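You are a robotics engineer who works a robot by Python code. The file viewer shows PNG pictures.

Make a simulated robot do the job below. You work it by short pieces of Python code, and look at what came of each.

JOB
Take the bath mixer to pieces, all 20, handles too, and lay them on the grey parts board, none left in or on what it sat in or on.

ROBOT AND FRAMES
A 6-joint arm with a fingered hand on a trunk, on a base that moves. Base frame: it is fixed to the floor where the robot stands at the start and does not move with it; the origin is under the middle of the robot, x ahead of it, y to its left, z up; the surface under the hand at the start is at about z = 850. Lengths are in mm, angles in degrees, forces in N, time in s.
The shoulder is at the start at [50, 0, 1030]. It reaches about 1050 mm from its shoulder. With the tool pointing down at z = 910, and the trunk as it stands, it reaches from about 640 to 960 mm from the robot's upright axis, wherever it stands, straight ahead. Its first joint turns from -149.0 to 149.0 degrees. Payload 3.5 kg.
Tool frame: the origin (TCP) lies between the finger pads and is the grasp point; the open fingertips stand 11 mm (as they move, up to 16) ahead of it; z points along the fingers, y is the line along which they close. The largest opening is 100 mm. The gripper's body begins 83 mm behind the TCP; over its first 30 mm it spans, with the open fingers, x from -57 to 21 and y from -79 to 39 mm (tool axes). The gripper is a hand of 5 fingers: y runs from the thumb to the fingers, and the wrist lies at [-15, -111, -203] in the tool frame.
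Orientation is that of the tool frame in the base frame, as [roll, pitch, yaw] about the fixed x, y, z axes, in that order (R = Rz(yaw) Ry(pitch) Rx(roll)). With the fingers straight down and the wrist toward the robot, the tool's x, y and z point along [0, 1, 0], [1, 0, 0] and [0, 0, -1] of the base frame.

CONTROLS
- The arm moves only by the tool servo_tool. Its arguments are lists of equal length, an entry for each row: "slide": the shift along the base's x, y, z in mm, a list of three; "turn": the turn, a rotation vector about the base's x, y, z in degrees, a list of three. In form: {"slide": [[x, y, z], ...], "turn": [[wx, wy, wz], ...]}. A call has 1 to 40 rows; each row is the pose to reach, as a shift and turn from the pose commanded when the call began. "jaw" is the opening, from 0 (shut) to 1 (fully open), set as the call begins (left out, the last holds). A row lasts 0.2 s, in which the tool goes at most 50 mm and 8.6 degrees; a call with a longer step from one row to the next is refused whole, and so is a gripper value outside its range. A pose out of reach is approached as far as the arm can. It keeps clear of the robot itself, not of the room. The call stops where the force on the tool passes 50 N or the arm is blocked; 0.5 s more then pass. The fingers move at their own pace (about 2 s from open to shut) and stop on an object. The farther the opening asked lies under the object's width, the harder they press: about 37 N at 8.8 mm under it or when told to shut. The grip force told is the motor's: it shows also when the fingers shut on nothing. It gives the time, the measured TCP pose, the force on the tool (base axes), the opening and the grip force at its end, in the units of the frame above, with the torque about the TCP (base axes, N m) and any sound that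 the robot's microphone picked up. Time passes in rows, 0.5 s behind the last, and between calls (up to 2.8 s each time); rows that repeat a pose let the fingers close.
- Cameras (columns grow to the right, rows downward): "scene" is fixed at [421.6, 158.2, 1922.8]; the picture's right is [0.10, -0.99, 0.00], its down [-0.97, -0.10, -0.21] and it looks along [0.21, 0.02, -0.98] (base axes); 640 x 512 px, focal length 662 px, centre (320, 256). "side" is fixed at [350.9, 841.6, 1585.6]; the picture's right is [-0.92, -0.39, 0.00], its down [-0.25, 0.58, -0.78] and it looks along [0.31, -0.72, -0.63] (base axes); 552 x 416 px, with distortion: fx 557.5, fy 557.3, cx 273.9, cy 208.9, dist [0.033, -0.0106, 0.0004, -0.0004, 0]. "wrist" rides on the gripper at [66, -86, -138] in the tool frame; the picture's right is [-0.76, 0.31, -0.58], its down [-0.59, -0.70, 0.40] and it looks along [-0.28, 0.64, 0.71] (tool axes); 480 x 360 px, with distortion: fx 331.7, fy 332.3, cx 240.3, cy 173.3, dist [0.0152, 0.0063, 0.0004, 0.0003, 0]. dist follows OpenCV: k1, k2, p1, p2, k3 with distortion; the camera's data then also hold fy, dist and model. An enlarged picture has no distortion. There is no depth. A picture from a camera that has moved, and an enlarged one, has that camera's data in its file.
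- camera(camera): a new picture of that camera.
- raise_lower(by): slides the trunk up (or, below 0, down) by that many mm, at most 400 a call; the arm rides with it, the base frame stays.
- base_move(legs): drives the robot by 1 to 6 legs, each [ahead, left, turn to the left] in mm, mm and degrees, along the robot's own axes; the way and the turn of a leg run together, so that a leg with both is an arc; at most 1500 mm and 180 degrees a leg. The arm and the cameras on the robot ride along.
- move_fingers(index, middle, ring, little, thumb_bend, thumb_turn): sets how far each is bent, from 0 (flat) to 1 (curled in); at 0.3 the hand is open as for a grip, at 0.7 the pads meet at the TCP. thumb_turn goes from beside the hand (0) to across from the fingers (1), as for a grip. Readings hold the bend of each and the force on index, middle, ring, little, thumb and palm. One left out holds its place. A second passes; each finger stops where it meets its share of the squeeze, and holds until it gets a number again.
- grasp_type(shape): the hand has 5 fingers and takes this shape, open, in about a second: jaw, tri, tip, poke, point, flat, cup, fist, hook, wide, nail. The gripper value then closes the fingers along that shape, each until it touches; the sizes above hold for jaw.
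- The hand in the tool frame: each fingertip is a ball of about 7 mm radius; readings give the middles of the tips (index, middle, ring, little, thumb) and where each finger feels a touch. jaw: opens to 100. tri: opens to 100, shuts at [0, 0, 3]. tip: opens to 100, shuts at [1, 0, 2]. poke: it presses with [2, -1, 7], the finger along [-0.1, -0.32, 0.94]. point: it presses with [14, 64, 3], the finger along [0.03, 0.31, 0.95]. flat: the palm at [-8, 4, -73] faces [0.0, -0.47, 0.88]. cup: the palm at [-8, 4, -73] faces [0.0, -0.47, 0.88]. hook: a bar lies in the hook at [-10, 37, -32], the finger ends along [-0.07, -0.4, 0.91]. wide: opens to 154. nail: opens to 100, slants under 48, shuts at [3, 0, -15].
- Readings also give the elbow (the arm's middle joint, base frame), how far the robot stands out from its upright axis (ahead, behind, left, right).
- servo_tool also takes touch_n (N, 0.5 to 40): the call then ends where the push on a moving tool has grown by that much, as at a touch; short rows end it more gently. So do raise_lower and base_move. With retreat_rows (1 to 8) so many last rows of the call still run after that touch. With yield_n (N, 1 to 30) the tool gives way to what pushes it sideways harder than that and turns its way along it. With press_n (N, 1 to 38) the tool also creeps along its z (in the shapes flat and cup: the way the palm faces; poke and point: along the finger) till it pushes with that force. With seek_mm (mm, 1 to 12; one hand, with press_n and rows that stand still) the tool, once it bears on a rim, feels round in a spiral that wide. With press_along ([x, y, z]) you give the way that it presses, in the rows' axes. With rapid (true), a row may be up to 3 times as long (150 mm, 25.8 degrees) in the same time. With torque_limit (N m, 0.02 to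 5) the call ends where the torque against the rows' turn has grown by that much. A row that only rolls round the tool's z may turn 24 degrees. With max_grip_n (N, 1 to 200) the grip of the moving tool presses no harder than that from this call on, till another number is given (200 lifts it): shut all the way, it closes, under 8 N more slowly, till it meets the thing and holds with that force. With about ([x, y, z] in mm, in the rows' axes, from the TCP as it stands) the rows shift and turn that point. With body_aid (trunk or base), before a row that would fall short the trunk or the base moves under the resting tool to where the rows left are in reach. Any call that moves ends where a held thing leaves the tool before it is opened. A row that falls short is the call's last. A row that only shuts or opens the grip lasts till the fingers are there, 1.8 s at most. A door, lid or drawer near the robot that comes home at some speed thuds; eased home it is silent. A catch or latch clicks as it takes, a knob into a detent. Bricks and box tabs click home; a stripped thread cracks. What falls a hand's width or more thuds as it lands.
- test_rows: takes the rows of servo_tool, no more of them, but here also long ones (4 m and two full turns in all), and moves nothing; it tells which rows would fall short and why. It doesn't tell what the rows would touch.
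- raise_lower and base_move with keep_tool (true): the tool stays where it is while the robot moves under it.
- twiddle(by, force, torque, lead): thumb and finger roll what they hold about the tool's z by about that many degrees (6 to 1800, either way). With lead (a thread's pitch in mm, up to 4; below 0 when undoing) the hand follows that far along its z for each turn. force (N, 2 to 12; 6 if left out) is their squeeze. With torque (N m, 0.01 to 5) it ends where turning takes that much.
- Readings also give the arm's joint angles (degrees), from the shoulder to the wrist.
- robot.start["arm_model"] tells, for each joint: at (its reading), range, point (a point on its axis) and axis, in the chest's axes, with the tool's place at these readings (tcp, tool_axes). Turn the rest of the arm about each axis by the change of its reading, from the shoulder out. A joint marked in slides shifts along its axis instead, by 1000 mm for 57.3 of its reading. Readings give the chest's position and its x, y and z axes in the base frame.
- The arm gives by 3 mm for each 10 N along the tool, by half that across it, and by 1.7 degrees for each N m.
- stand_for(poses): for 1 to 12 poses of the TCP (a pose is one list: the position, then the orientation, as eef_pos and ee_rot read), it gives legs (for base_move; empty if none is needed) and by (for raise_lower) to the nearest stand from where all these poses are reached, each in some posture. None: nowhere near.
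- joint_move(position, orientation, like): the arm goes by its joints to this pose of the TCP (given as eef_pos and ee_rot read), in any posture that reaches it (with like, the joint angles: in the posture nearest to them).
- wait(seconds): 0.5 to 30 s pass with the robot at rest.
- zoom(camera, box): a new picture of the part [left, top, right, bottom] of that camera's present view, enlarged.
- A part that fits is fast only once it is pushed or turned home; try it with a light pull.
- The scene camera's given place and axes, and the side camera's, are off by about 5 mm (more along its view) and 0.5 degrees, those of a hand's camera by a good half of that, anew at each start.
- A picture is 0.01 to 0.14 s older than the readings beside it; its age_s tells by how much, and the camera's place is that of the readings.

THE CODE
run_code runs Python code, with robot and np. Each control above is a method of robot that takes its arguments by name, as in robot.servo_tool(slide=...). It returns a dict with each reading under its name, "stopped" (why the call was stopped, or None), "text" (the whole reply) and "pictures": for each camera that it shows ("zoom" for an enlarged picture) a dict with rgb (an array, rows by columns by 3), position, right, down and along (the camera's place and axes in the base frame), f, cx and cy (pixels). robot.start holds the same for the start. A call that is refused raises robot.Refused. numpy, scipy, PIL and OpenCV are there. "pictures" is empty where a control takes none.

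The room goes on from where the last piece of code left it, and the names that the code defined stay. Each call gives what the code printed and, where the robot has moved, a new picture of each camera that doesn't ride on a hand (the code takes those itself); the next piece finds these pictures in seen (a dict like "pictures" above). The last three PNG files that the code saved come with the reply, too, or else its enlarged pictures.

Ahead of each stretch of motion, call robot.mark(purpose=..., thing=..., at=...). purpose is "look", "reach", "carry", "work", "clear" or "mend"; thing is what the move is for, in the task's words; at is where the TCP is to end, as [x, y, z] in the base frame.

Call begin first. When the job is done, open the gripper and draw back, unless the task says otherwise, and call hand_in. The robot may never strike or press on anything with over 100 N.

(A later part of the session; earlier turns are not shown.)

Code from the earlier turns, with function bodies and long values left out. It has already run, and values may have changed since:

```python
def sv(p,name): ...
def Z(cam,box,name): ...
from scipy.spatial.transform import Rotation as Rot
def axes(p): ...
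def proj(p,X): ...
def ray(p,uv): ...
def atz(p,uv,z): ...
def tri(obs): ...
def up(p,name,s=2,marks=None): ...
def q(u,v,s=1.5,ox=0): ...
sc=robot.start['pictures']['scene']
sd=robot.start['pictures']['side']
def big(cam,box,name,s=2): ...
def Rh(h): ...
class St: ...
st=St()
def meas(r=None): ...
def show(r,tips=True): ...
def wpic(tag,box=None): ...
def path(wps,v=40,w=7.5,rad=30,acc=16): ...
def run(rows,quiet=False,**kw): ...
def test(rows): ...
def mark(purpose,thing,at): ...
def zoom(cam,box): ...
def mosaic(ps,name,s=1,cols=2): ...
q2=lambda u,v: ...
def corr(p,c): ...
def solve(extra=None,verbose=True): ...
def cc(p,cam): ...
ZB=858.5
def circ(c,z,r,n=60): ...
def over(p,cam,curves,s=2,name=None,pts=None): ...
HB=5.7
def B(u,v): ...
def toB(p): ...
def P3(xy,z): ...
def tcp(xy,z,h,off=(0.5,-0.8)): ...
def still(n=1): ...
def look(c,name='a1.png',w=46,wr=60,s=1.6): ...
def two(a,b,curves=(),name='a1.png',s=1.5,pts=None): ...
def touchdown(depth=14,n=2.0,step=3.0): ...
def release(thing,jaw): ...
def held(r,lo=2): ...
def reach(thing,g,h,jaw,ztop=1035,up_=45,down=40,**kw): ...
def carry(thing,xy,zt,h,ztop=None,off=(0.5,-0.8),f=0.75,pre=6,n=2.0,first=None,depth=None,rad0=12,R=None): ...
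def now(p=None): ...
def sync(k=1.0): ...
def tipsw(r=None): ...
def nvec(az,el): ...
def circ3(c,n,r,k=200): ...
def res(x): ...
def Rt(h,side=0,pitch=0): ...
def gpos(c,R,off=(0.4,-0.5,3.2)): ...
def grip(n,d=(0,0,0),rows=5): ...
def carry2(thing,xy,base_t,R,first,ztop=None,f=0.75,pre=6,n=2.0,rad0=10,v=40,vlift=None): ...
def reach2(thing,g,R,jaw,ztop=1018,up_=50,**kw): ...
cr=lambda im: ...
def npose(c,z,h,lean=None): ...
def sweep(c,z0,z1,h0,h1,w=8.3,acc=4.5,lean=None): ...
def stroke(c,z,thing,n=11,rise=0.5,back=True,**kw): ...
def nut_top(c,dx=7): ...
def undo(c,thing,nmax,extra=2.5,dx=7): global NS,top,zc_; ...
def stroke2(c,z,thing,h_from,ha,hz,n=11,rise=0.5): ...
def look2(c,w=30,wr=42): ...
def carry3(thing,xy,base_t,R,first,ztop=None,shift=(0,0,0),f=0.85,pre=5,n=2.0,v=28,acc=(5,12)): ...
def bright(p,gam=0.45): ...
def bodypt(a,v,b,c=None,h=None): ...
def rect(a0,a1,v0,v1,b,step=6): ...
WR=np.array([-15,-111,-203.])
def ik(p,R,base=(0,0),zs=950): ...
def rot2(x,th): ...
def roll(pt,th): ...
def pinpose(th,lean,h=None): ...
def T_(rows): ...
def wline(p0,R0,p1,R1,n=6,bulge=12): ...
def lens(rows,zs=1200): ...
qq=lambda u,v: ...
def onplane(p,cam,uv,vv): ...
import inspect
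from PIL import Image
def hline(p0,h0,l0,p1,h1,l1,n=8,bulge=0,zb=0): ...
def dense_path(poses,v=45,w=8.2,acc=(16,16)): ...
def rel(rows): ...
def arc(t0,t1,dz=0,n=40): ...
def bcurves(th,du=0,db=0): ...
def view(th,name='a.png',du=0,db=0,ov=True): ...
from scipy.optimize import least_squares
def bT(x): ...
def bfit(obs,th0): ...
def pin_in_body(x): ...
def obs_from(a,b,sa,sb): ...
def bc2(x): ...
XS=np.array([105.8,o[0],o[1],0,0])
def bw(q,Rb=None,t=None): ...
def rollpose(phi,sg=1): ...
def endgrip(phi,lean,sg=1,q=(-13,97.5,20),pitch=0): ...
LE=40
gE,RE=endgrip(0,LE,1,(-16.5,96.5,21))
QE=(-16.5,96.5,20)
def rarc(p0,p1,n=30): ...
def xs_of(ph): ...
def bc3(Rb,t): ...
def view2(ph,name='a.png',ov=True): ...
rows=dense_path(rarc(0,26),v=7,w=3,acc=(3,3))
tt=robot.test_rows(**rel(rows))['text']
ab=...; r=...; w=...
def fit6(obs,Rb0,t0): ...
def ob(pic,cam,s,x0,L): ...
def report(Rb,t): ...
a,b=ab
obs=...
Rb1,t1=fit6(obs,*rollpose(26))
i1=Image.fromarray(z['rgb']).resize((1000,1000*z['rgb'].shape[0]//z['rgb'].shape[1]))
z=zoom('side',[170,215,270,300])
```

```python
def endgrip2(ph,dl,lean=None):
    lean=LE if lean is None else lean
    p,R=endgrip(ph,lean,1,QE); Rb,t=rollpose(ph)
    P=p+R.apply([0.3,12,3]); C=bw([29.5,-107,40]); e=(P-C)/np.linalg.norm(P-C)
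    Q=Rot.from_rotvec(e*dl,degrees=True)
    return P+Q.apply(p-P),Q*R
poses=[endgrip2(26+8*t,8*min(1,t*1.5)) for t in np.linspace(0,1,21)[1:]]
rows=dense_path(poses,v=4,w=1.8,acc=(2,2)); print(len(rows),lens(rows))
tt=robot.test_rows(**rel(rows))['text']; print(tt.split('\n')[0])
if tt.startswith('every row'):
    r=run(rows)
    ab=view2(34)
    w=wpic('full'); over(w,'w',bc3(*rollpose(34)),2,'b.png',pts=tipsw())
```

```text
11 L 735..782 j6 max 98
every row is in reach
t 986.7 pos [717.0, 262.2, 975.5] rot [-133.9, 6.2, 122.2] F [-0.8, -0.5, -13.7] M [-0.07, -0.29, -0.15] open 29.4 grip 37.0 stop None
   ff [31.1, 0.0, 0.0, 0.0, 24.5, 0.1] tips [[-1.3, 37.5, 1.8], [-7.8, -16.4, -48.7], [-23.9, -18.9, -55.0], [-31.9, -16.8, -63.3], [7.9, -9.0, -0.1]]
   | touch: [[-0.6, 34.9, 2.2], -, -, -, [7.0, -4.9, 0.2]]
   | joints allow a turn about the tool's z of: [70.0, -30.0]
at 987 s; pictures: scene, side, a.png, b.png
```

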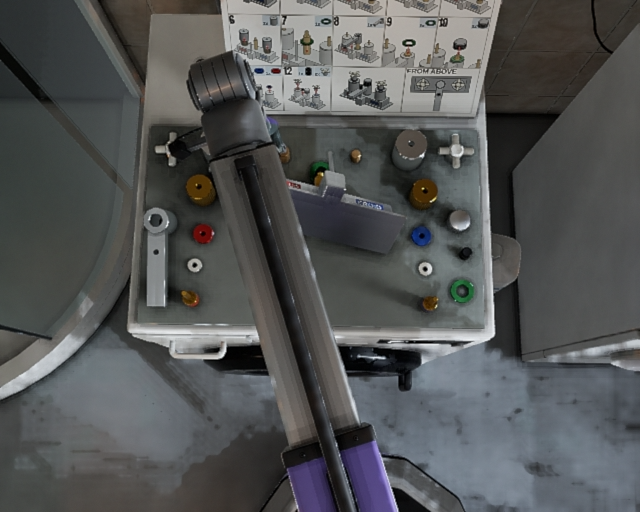

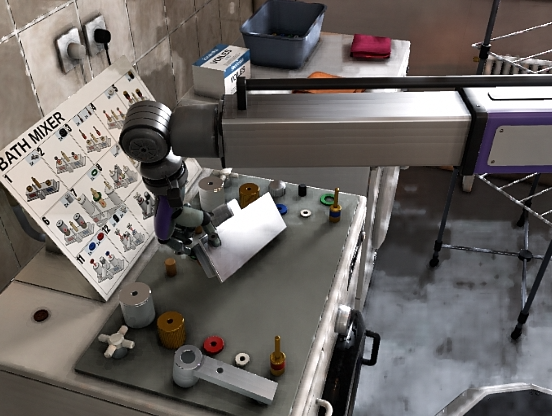

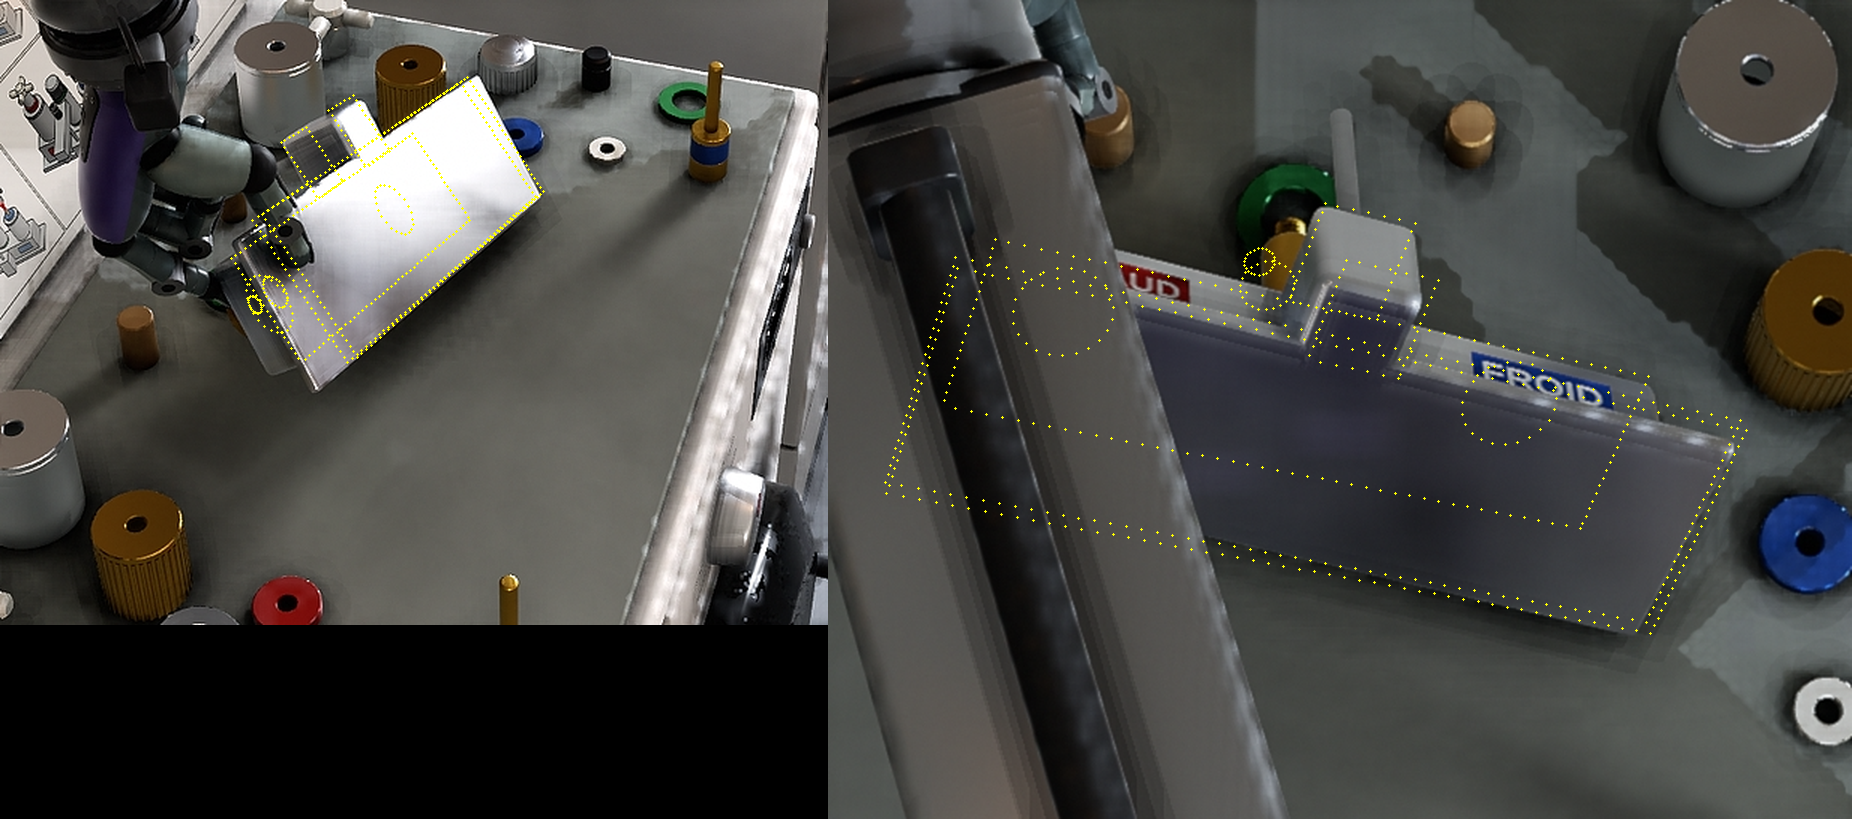

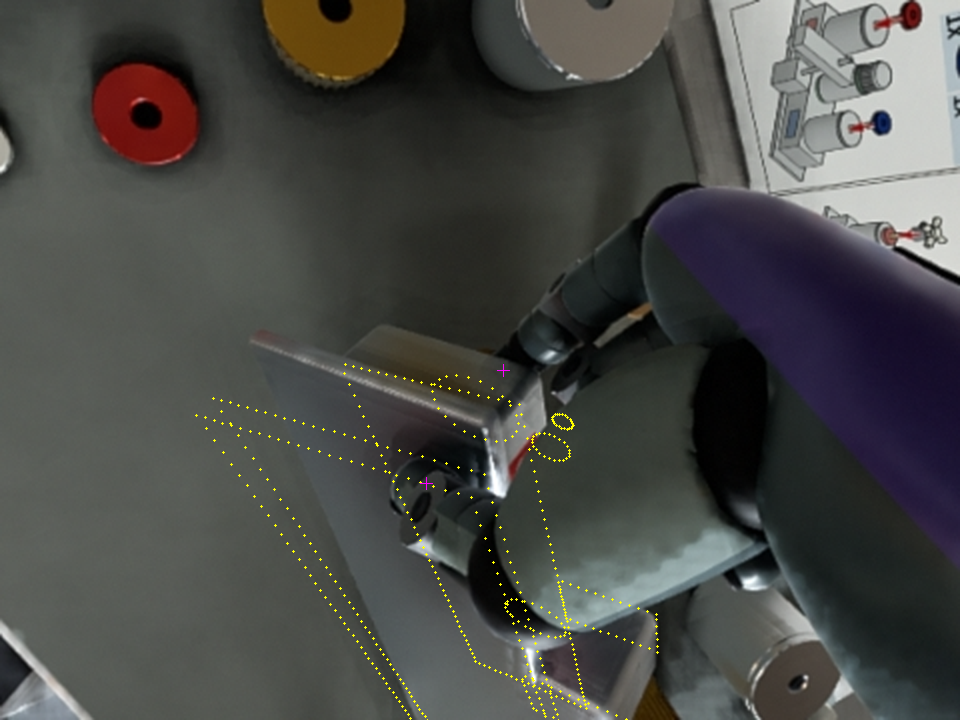

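```python
a,b=ab
obs=ob(b,'sc',1.6,828,[((-39,-125,4),(1734,449)),((39,-125,2),(1636,633)),((-50,0,112),(1341,113)),((-64,14.5,40),(1320,206)),((-64,-14.5,40),(1414,229))])+ob(a,'sd',1.5,0,[((39,125,2),(317,389)),((-39,-125,3),(478,78)),((39,-125,2),(541,196)),((-39,125,3),(240,243))])+ob(w,'w',2,0,[((39,125,3),(253,339)),((-39,125,3),(493,425)),((29.5,107,40),(385,326))])
Rb2,t2=fit6(obs,*rollpose(34)); report(Rb2,t2)
bz=Rb2.apply([0,0,1]); m=Rb2.apply([0,75,59])+t2; land=np.array([[m[0]+k*bz[0],m[1]+k*bz[1],ZB+6] for k in (5,20,35)])
z=zoom('scene',[285,145,385,245]); over(z,'sc',[],1.5,'a.png',pts=land)
z=zoom('side',[150,215,270,310]); over(z,'sd',[],1.8,'b.png',pts=land)
over(w,'w',[],2,'c.png',pts=land)
```

```text
[ 0.4 -0.3  0.   0.2  0.8  0.6  1.5 -1.6  0.7 -1.3  0.6 -0.4  0.2 -0.5 -0.1  1.5 -0.7 -2.1 -0.1 -1.1 -2.7 -0.3 -1.2 -0.9]
tilt 35.2 up in body [-0.77  0.28 -0.58]
   S [179.1 -12.7] 8.3
   C [  81.4 -108.3] 1.7
   platecorner [  45.7 -123.8] 9.0
   lowboss [118.1 -86.5] 22.4
   upboss [140.5  55.8] 64.5
   com [100.2 -18.1] 68.0
   rod [200.5 -28.8] 51.2
  tips in body [array([-12.1,  97.9,  45.2]), array([-19.9, 100.3,  -1.5])] world [(array([139.,  73.]), 88), (array([106.,  71.]), 122)]
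at 987 s; pictures: a.png, b.png, c.png
```

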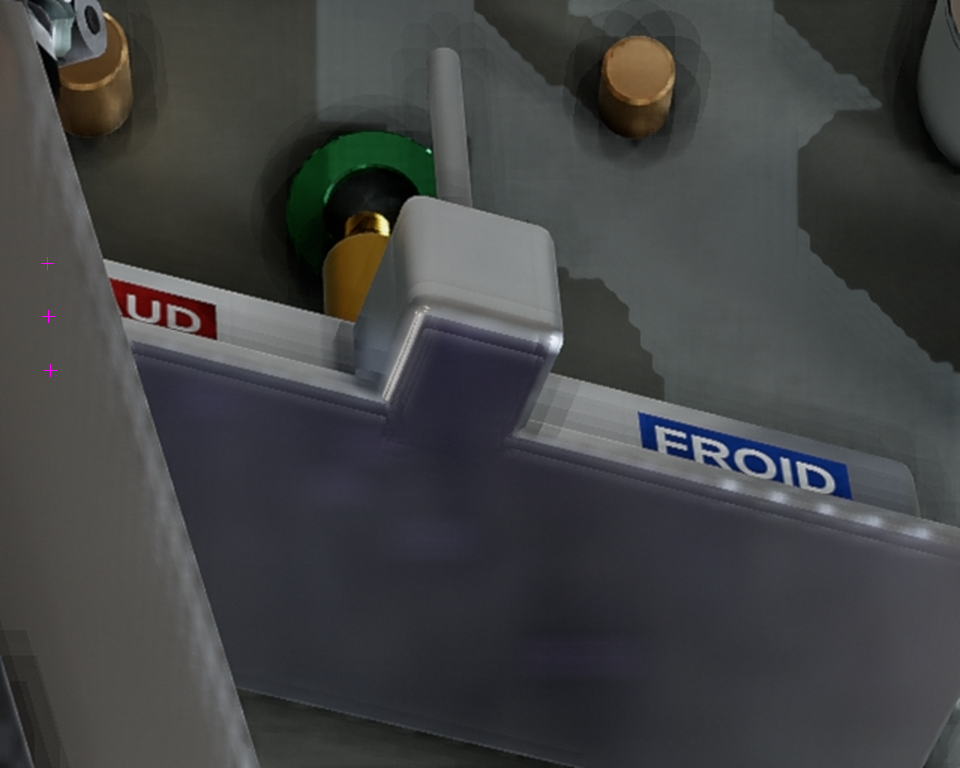

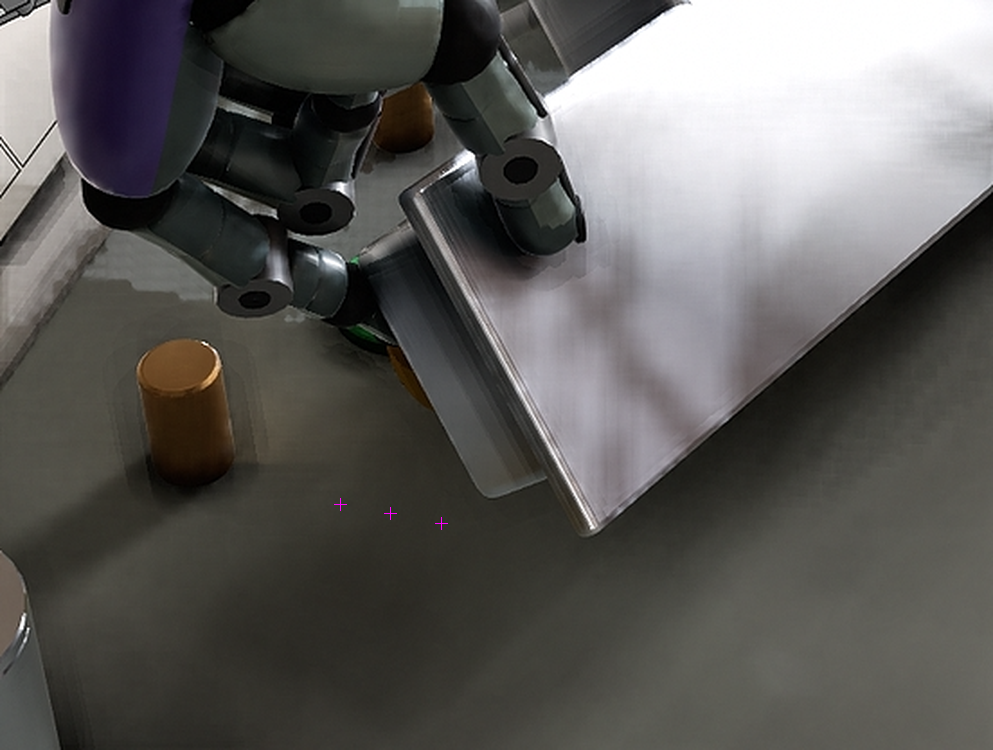

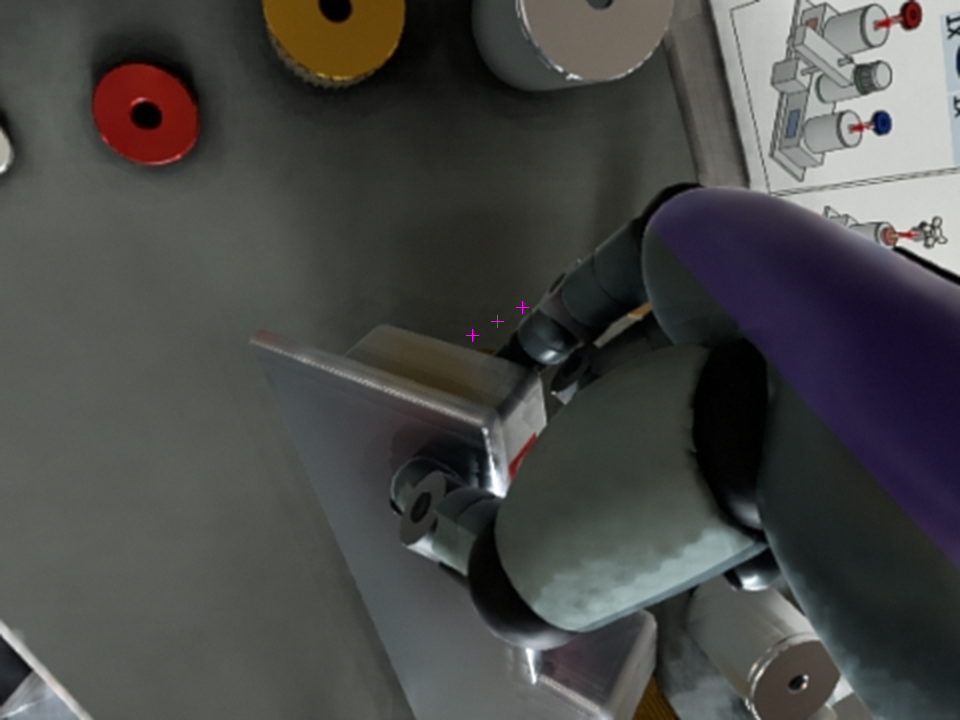

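```python
za=zoom('scene',[250,320,490,512]); zb=zoom('side',[300,230,552,416])
i1=Image.fromarray(za['rgb']).resize((960,768)); i2=Image.fromarray(zb['rgb']); i2=i2.resize((int(i2.width*1.7),int(i2.height*1.7)))
M=Image.new('RGB',(i1.width+i2.width,max(i1.height,i2.height))); M.paste(i1,(0,0)); M.paste(i2,(i1.width,0)); M.save('a.png')
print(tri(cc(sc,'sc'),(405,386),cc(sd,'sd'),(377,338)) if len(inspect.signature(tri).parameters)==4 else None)
print(st.last['text'])
```

```text
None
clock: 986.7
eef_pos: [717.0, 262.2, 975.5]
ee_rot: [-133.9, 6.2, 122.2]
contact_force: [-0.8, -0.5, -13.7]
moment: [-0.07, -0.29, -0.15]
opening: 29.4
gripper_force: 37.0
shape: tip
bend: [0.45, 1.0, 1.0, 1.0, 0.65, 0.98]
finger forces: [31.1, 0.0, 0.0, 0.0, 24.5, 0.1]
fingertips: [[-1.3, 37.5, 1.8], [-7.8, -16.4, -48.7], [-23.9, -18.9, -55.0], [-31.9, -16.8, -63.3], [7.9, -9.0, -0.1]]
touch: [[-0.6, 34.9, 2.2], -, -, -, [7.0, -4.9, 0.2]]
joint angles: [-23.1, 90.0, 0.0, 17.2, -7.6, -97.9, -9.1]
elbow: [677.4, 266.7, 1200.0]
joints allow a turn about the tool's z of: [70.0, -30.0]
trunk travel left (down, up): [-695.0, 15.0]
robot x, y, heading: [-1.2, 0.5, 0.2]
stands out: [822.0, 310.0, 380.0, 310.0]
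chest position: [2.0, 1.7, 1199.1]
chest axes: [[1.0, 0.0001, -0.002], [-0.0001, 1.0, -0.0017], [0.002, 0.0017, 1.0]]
at 987 s; pictures: a.png
```

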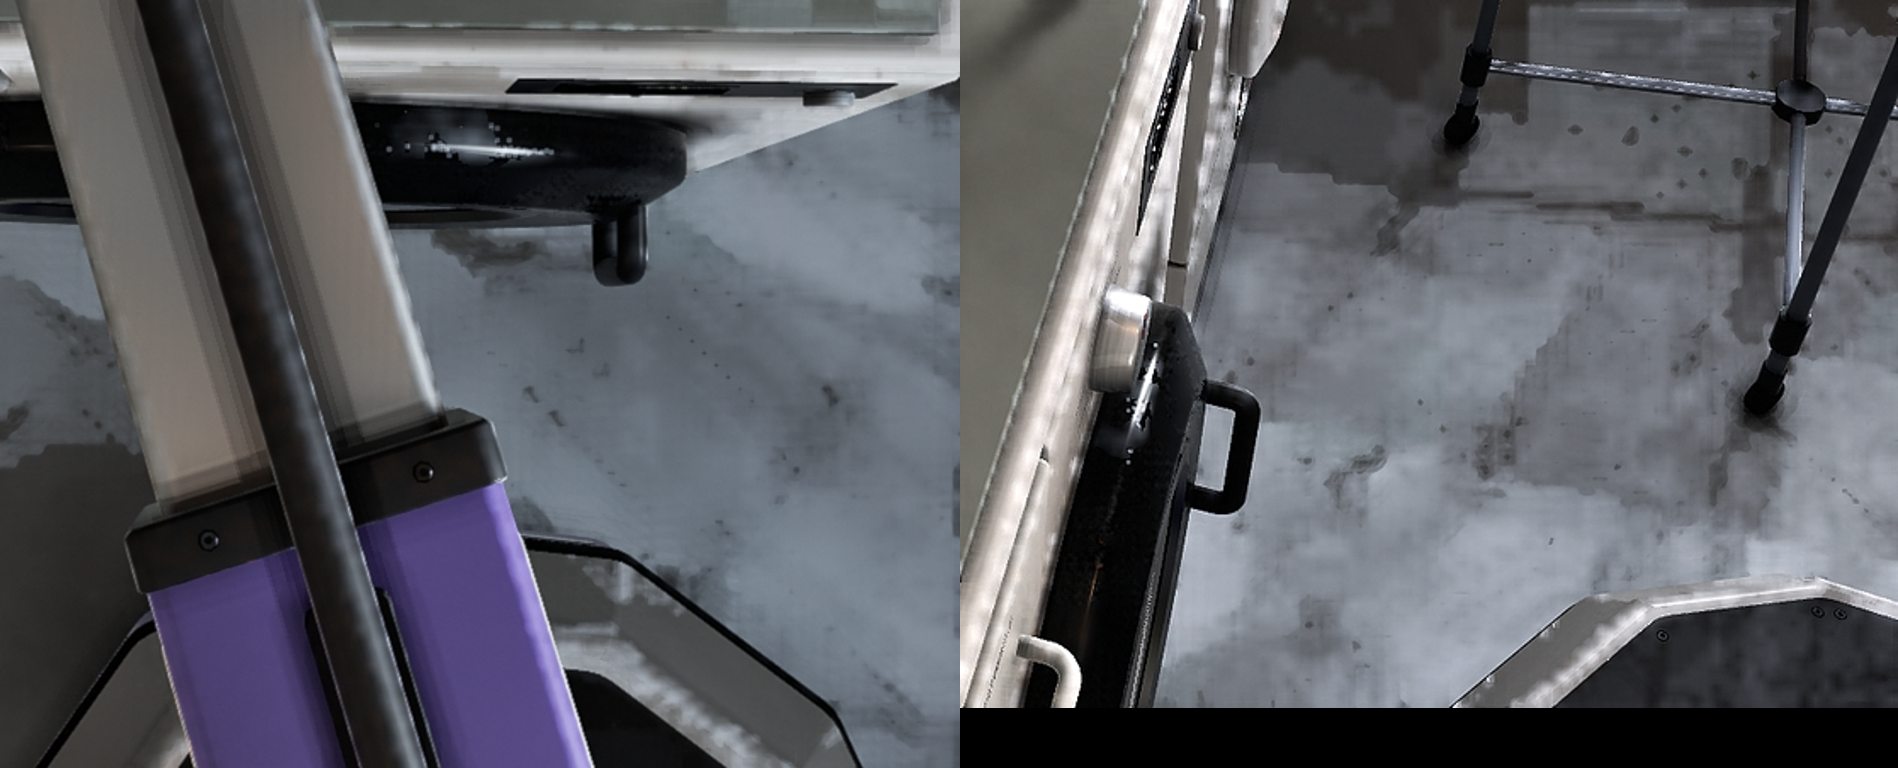

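```python
A,Bz=cc(za,'sc'),cc(zb,'sd')
print('handle',tri([(A,(632/1.5,272/1.5)),(Bz,((1248-960)/1.7,400/1.7))]))
print('handle low',tri([(A,(606/1.5,272/1.5)),(Bz,((1235-960)/1.7,503/1.7))]))
print('base corner',tri([(A,(618/1.5,548/1.5)),(Bz,((1645-960)/1.7,600/1.7))]))
print('base corner2',tri([(A,(838/1.5,712/1.5)),(Bz,((1820-960)/1.7,582/1.7))]))
S2=Rb2.apply([3.8,-1.4,120])+t2; C2=Rb2.apply([29.5,-107,40])+t2
E2=(S2-C2)/np.linalg.norm(S2-C2); pH,RH=st.p.copy(),st.R
PP=pH+RH.apply([3,14,1])
def more(d,unw=0):
    e=(PP-C2)/np.linalg.norm(PP-C2); U=Rot.from_rotvec(-e*unw,degrees=True); p=PP+U.apply(pH-PP); R=U*RH
    Q=Rot.from_rotvec(E2*d,degrees=True); return C2+Q.apply(p-C2),Q*R
def bodymore(d):
    Q=Rot.from_rotvec(E2*d,degrees=True); return Q*Rb2,C2+Q.apply(t2-C2)
for d in (0,5,10,15,20,25,30,35,40):
    Rb,t=bodymore(d); bz=Rb.apply([0,0,1]); tl=np.degrees(np.arcsin(-bz[2])); lb=Rb.apply([0,-75,59])+t; com=Rb.apply([-3.5,0,21])+t; P=Rb.apply([-16,99,22])+t
    lam=np.linalg.solve(np.array([np.r_[P[:2],1],np.r_[S2[:2],1],np.r_[C2[:2],1]]).T,np.r_[com[:2],1])*30
    rod=Rb.apply([-50,0,112])+t; cr=Rb.apply([-39,-125,3])+t
    print(d,'tilt %.0f'%tl,np.round(lam,1),'rim %.1f'%(lb[2]-ZB-15.5*np.cos(np.radians(tl))),'rod',np.round(toB(rod)),round(rod[2]-ZB),'corner',np.round(toB(cr)),round(cr[2]-ZB),'ik',np.round(ik(*more(d,min(5,d/2)),(0,0),1200)),np.round(ik(*more(d,min(5,d/2)),(90,20),1200)))
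```

```text
handle (array([465.34, -29.88, 521.34]), [2.0, 2.0])
handle low (array([464.77, -29.76, 415.33]), [0.3, 0.3])
base corner (array([264.  , -40.41, 443.36]), [56.2, 56.2])
base corner2 (array([ 164.05, -178.01,  349.29]), [75.5, 75.5])
0 tilt 35 [15.4 -0.8 15.3] rim 9.7 rod [200. -29.] 51 corner [  87. -149.] 71 ik [782.  -0.  98.  22.] [691.  -0.  98.  23.]
5 tilt 38 [15.  -0.3 15.3] rim 9.2 rod [203. -32.] 49 corner [  91. -153.] 67 ik [789.   0.  99.  20.] [698.   0.  99.  21.]
10 tilt 41 [14.6  0.3 15.2] rim 8.6 rod [206. -34.] 46 corner [  95. -157.] 64 ik [797.   1. 101.  19.] [705.   1. 101.  19.]
15 tilt 44 [13.9  1.  15.1] rim 7.9 rod [208. -36.] 42 corner [  99. -160.] 60 ik [813.   1. 103.  17.] [722.   1. 103.  17.]
20 tilt 47 [13.1  2.  15. ] rim 7.0 rod [211. -39.] 39 corner [ 102. -164.] 55 ik [831.   1. 106.  15.] [739.   1. 106.  16.]
25 tilt 49 [11.8  3.4 14.8] rim 5.9 rod [213. -40.] 35 corner [ 106. -167.] 50 ik [849.   1. 109.  14.] [756.   1. 109.  14.]
30 tilt 50 [ 9.8  5.8 14.4] rim 4.6 rod [214. -42.] 31 corner [ 109. -170.] 45 ik [867.   0. 112.  12.] [775.   0. 112.  12.]
35 tilt 52 [ 5.6 10.6 13.8] rim 3.1 rod [216. -44.] 27 corner [ 111. -172.] 40 ik [885.  -0. 115.  11.] [793.  -1. 115.  11.]
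40 tilt 52 [-7.3 25.5 11.8] rim 1.5 rod [217. -45.] 22 corner [ 114. -174.] 34 ik [904.  -1. 118.  10.] [812.  -1. 118.   9.]
at 987 s; pictures: none, as the robot has not moved
```

```python
poses=[more(12*t,5*t) for t in np.linspace(0,1,21)[1:]]
rows=dense_path(poses,v=3.5,w=1.6,acc=(2,2)); print(len(rows),lens(rows))
tt=robot.test_rows(**rel(rows))['text']; print(tt.split('\n')[0])
def view3(d,name='a.png'):
    a=zoom('side',[150,170,350,350]); b=zoom('scene',[235,130,425,290]); c=bc3(*bodymore(d))
    i1=over(a,'sd',c,1.5); i2=over(b,'sc',c,1.6)
    M=Image.new('RGB',(i1.width+i2.width,max(i1.height,i2.height))); M.paste(i1,(0,0)); M.paste(i2,(i1.width,0)); M.save(name)
    w=wpic('full'); over(w,'w',c,2,'b.png',pts=tipsw()); return a,b,w
if tt.startswith('every row'):
    r=run(rows+[rows[-1]]*2)
    a,b,w=view3(12)
```

```text
11 L 782..804 j6 max 102
every row is in reach
t 989.5 pos [735.0, 247.3, 993.6] rot [-132.1, -2.4, 119.8] F [-0.4, 1.6, -12.9] M [-0.25, 0.26, -0.11] open 29.8 grip 36.8 stop None
   ff [33.7, 0.1, 0.0, 0.1, 24.4, 0.0] tips [[-1.7, 39.2, 2.2], [-7.8, -16.4, -48.7], [-23.9, -18.9, -55.0], [-31.9, -16.8, -63.3], [4.2, -7.5, -0.1]]
   | mean force: [-0.37, 0.78, -13.47]
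   | touch: [[0.3, 36.2, -13.8], -, -, -, [3.6, -3.3, -1.2]]
   | joints allow a turn about the tool's z of: [50.0, -10.0]
at 990 s; pictures: scene, side, a.png, b.png
```

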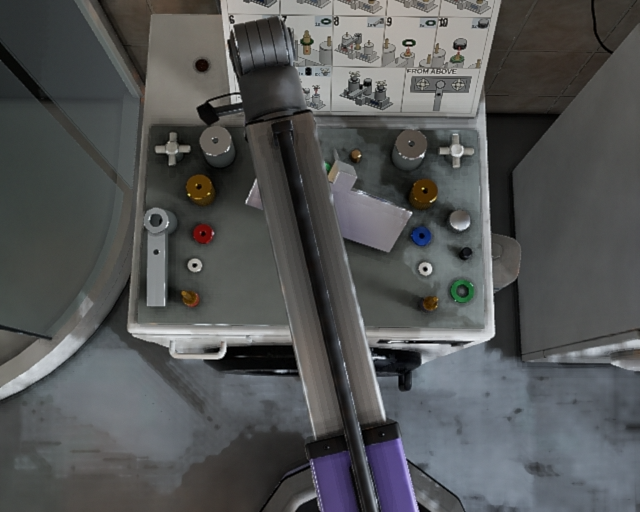

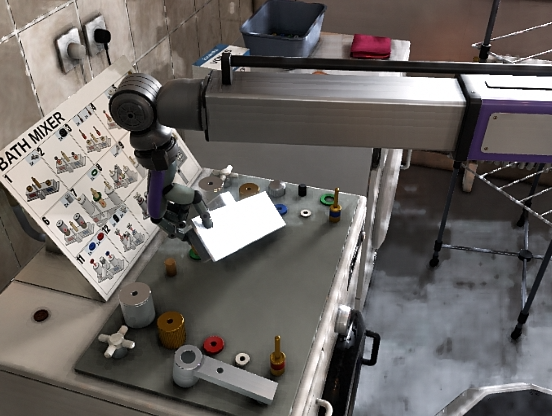

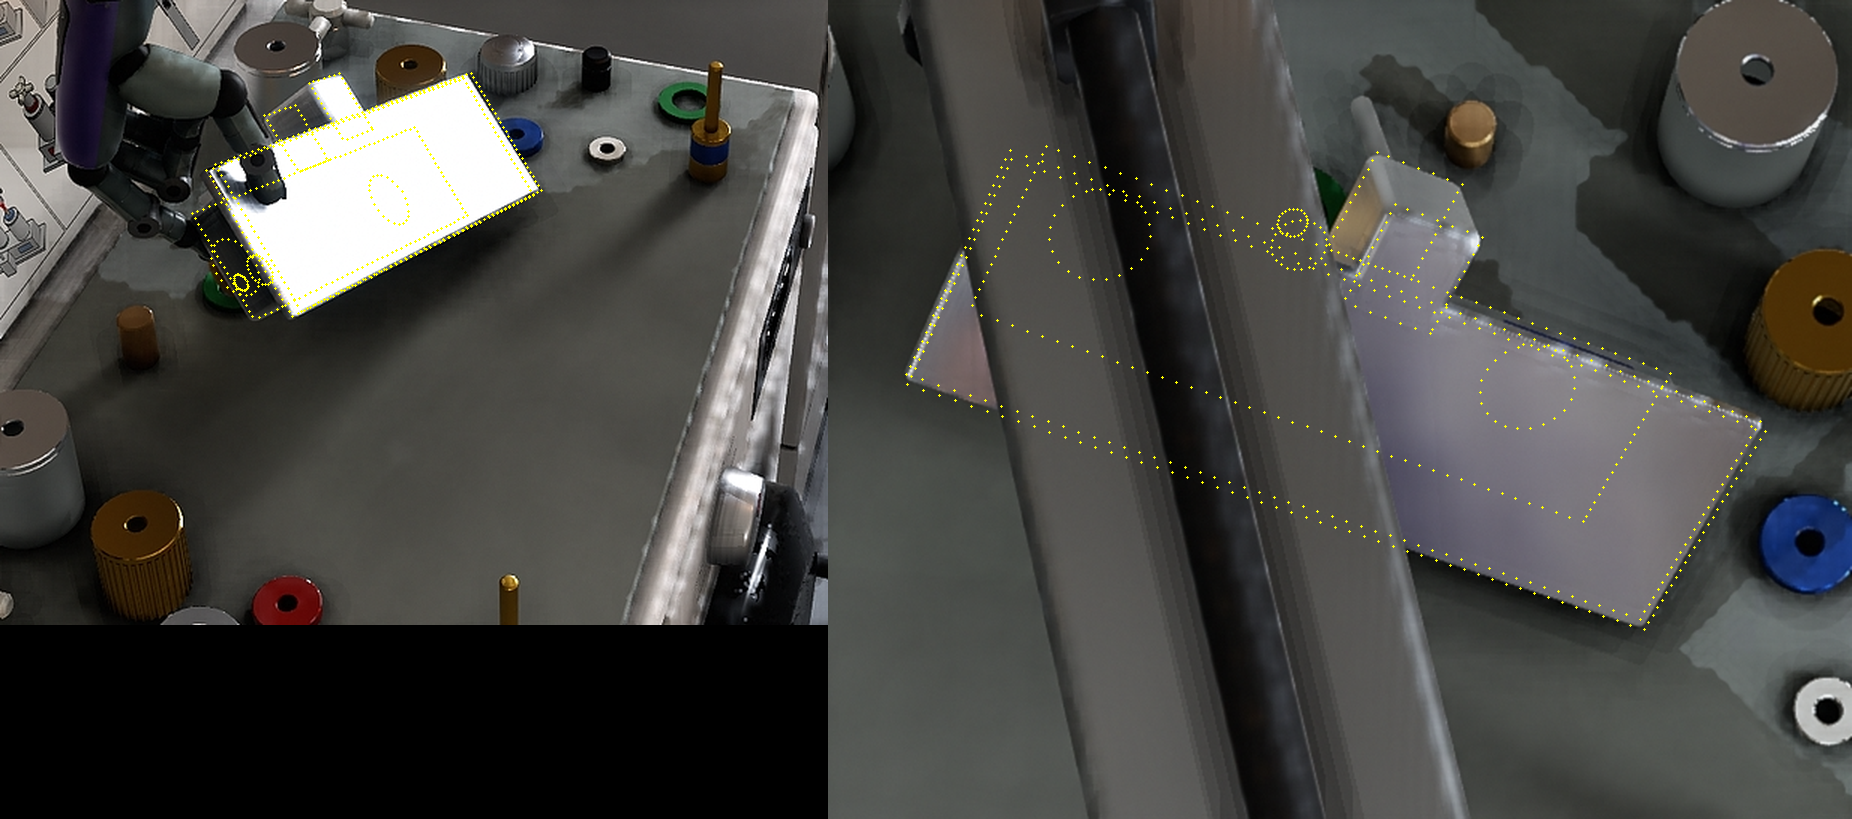

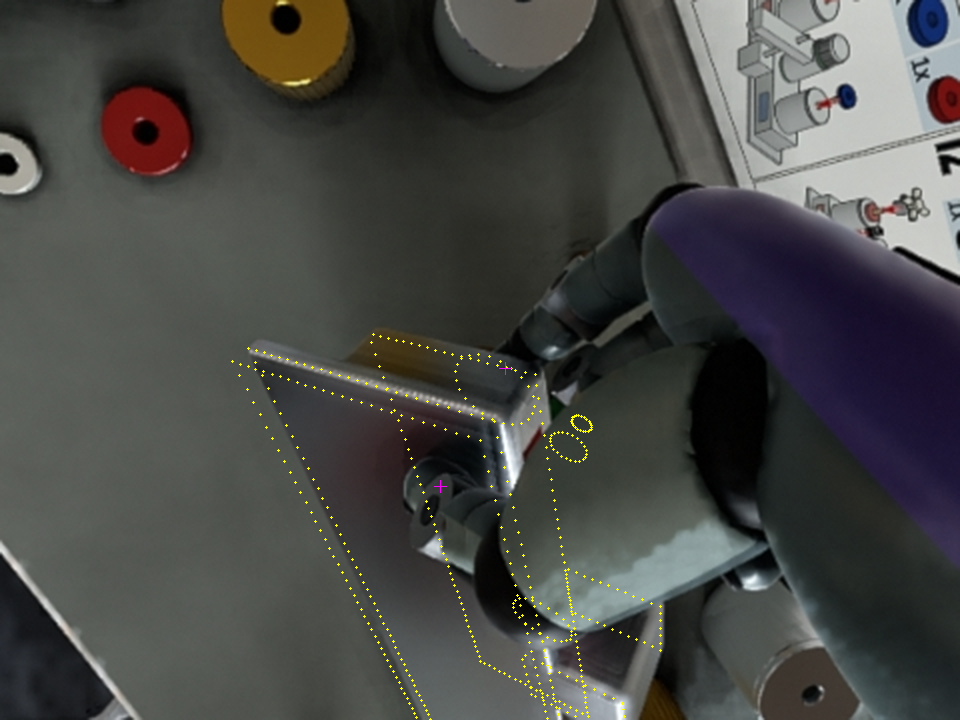

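```python
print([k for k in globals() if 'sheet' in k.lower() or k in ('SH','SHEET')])
def plane(P,a,b):
    o,v1=ray(P,a); _,v2=ray(P,b); n=np.cross(v1,v2); n/=np.linalg.norm(n); return n,n@o
Psc,Psd=cc(sc,'sc'),cc(sd,'sd')
n1,d1=plane(Psc,(232,113),(221,0))
pts=[]
for uv in [(107,302),(50,230),(1,166)]:
    o,v=ray(Psd,uv); p=o+v*(d1-n1@o)/(n1@v); pts.append(p); print(np.round(toB(p)),round(p[2]-ZB))
dirs=(pts[2]-pts[0]); dirs/=np.linalg.norm(dirs); nS=np.cross([-np.sin(np.radians(HB)),np.cos(np.radians(HB)),0],dirs); nS/=np.linalg.norm(nS); print('lean',np.degrees(np.arccos(dirs[2])),nS)
o,v=ray(Psd,(127,55)); p=o+v*(nS@(pts[0]-o))/(nS@v); print('top right',np.round(toB(p)),round(p[2]-ZB))
for d in (12,20,25,30,35):
    p,R=more(d,5); 
    print(d,[ (n_,np.round(toB(p+R.apply(q))).tolist(),round((p+R.apply(q))[2]-ZB),round(float(nS@(pts[0]-(p+R.apply(q)))))) for n_,q in [('wrist',WR),('cam',(66,-86,-138)),('knuckle',(-10,60,-60))]])
```

```text
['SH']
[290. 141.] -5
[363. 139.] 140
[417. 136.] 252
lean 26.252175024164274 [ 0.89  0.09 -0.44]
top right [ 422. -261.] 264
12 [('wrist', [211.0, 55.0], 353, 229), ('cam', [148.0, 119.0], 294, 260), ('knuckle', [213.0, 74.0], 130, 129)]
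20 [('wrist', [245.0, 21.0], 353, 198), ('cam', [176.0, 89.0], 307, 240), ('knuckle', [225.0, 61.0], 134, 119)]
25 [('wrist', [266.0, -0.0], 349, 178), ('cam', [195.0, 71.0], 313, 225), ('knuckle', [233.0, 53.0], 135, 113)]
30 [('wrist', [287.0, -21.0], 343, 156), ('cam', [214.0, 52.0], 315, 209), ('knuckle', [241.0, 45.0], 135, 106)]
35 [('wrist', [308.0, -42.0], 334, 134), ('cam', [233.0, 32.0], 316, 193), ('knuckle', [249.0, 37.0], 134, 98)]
at 990 s; pictures: none, as the robot has not moved
```

```python
p_before,R_before=now()
r=robot.base_move(legs=[[85,0,0]],keep_tool=True); st.last=r; show(r); print(r['text'])
p_after,R_after=now(); print(p_before,p_after,st.p,(R_after*R_before.inv()).as_rotvec(degrees=True))
a,b,w=view3(12)
```

```text
t 992.0 pos [734.5, 247.4, 993.7] rot [-132.0, -2.3, 120.0] F [0.4, 1.5, -15.0] M [-0.27, 0.29, -0.08] open 29.8 grip 36.6 stop None
   ff [34.0, 0.0, 0.0, 0.0, 23.8, 0.0] tips [[-2.2, 40.6, 2.0], [-7.8, -16.4, -48.7], [-23.9, -18.9, -55.0], [-31.9, -16.8, -63.3], [4.2, -7.5, -0.1]]
   | touch: [[1.3, 36.3, -13.5], -, -, -, [3.9, -2.6, -0.9]]
clock: 992.0
eef_pos: [734.5, 247.4, 993.7]
ee_rot: [-132.0, -2.3, 120.0]
contact_force: [0.4, 1.5, -15.0]
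moment: [-0.27, 0.29, -0.08]
opening: 29.8
gripper_force: 36.6
shape: tip
bend: [0.44, 1.0, 1.0, 1.0, 0.66, 1.0]
finger forces: [34.0, 0.0, 0.0, 0.0, 23.8, 0.0]
fingertips: [[-2.2, 40.6, 2.0], [-7.8, -16.4, -48.7], [-23.9, -18.9, -55.0], [-31.9, -16.8, -63.3], [4.2, -7.5, -0.1]]
touch: [[1.3, 36.3, -13.5], -, -, -, [3.9, -2.6, -0.9]]
joint angles: [-21.3, 91.1, 0.0, 14.0, 0.7, -102.2, -8.8]
elbow: [716.1, 227.4, 1210.9]
trunk travel left (down, up): [-695.0, 15.0]
robot x, y, heading: [85.0, 1.5, 0.0]
stands out: [782.0, 319.0, 344.0, 310.0]
chest position: [87.4, 2.7, 1200.3]
chest axes: [[1.0, 0.0002, -0.0019], [-0.0002, 1.0, -0.0019], [0.0019, 0.0019, 1.0]]
[736.33 248.55 993.16] [735.78 248.6  993.14] [734.51 246.3  993.22] [-0.05  0.08  0.05]
at 992 s; pictures: scene, side, a.png, b.png
```

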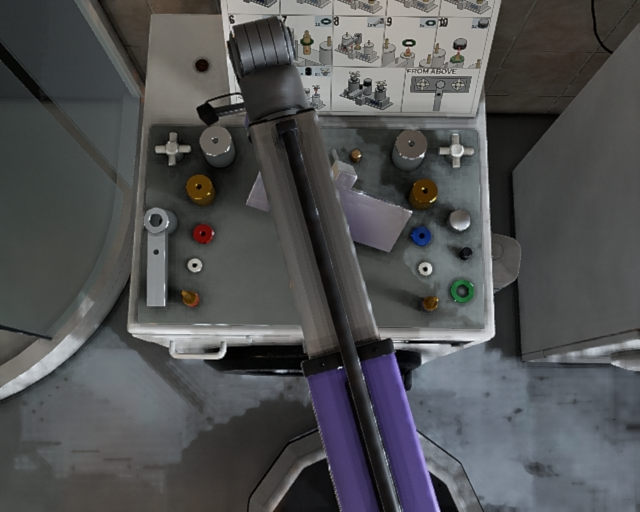

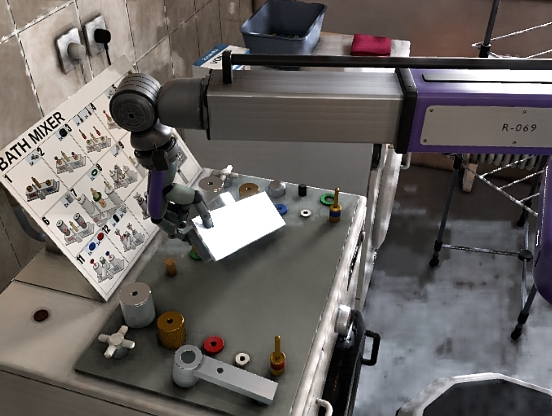

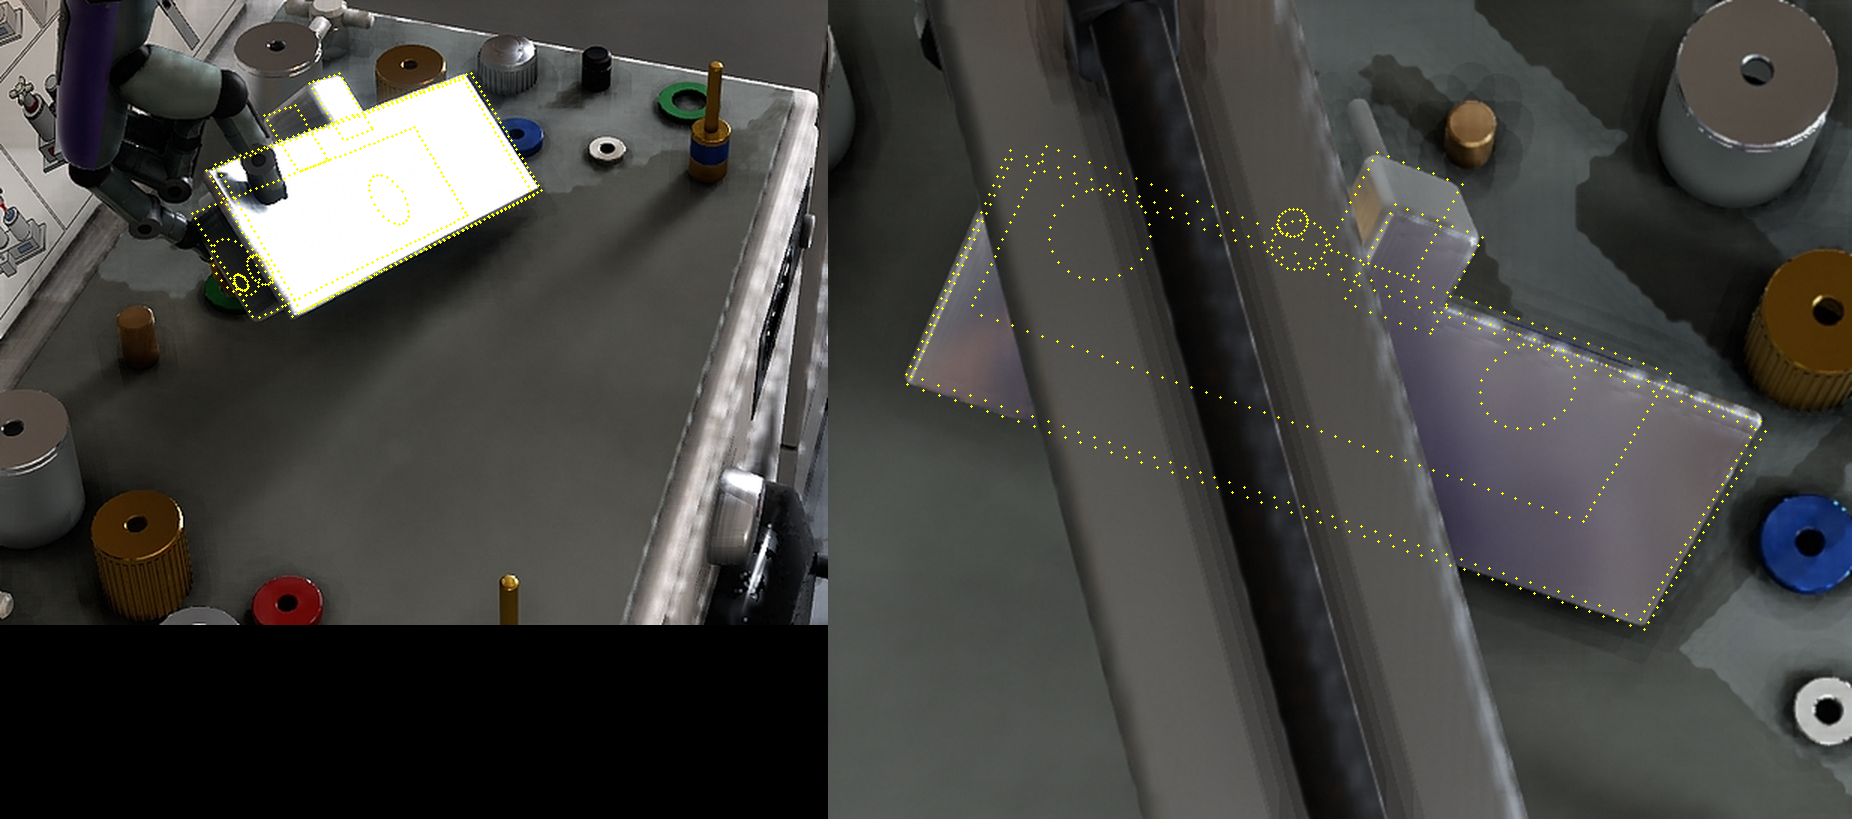

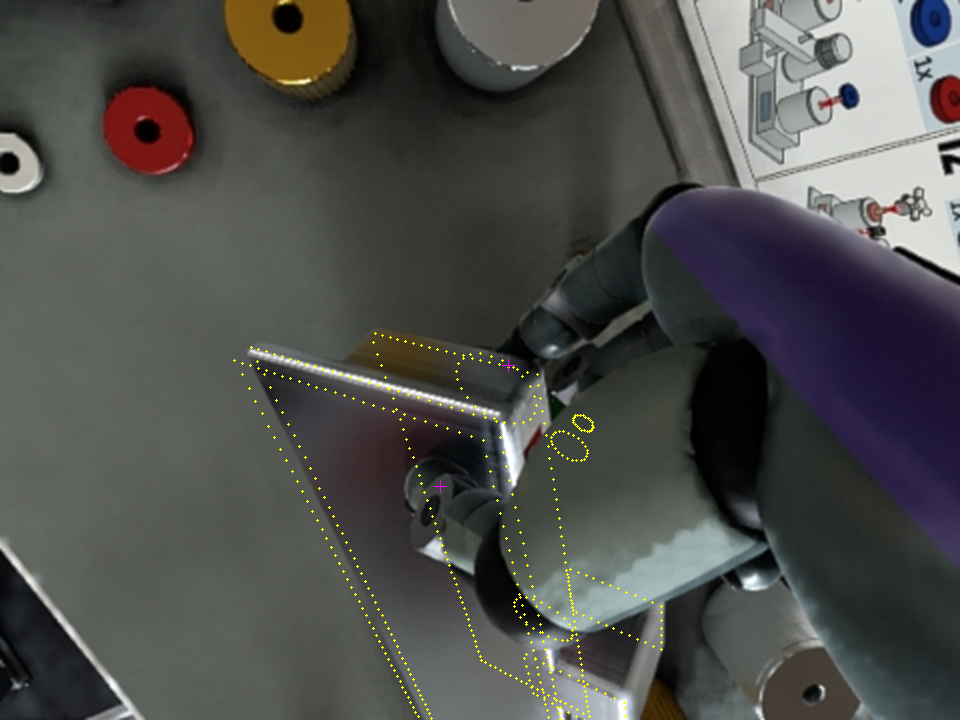

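```python
BASE=(86,2)
def lens(rows,zs=1200): v=np.array([ik(p,R,BASE,zs) for p,R in rows]); return 'L %.0f..%.0f j6 max %.0f'%(v[:,0].min(),v[:,0].max(),v[:,2].max())
poses=[more(12+15*t,5-1.5*t) for t in np.linspace(0,1,21)[1:]]
rows=dense_path(poses,v=3.5,w=1.5,acc=(2,2)); print(len(rows),lens(rows))
tt=robot.test_rows(**rel(rows))['text']; print(tt.split('\n')[0])
if tt.startswith('every row'):
    r=run(rows+[rows[-1]]*2)
    a,b,w=view3(27)
```

```text
13 L 723..776 j6 max 111
every row is in reach
t 995.3 pos [762.0, 225.6, 1007.9] rot [-125.4, -17.2, 119.7] F [0.8, 1.9, -9.3] M [-0.16, 0.12, -0.06] open 29.8 grip 36.9 stop None
   ff [31.8, 0.1, 0.0, 0.0, 24.1, 0.0] tips [[-2.2, 40.6, 2.0], [-7.8, -16.4, -48.7], [-23.9, -18.9, -55.0], [-31.9, -16.8, -63.3], [4.2, -7.5, -0.1]]
   | mean force: [0.7, 1.85, -8.69]
   | touch: [[1.4, 35.1, -13.0], -, -, -, [4.0, -2.8, -0.1]]
   | joints allow a turn about the tool's z of: [50.0, -20.0]
at 995 s; pictures: scene, side, a.png, b.png
```

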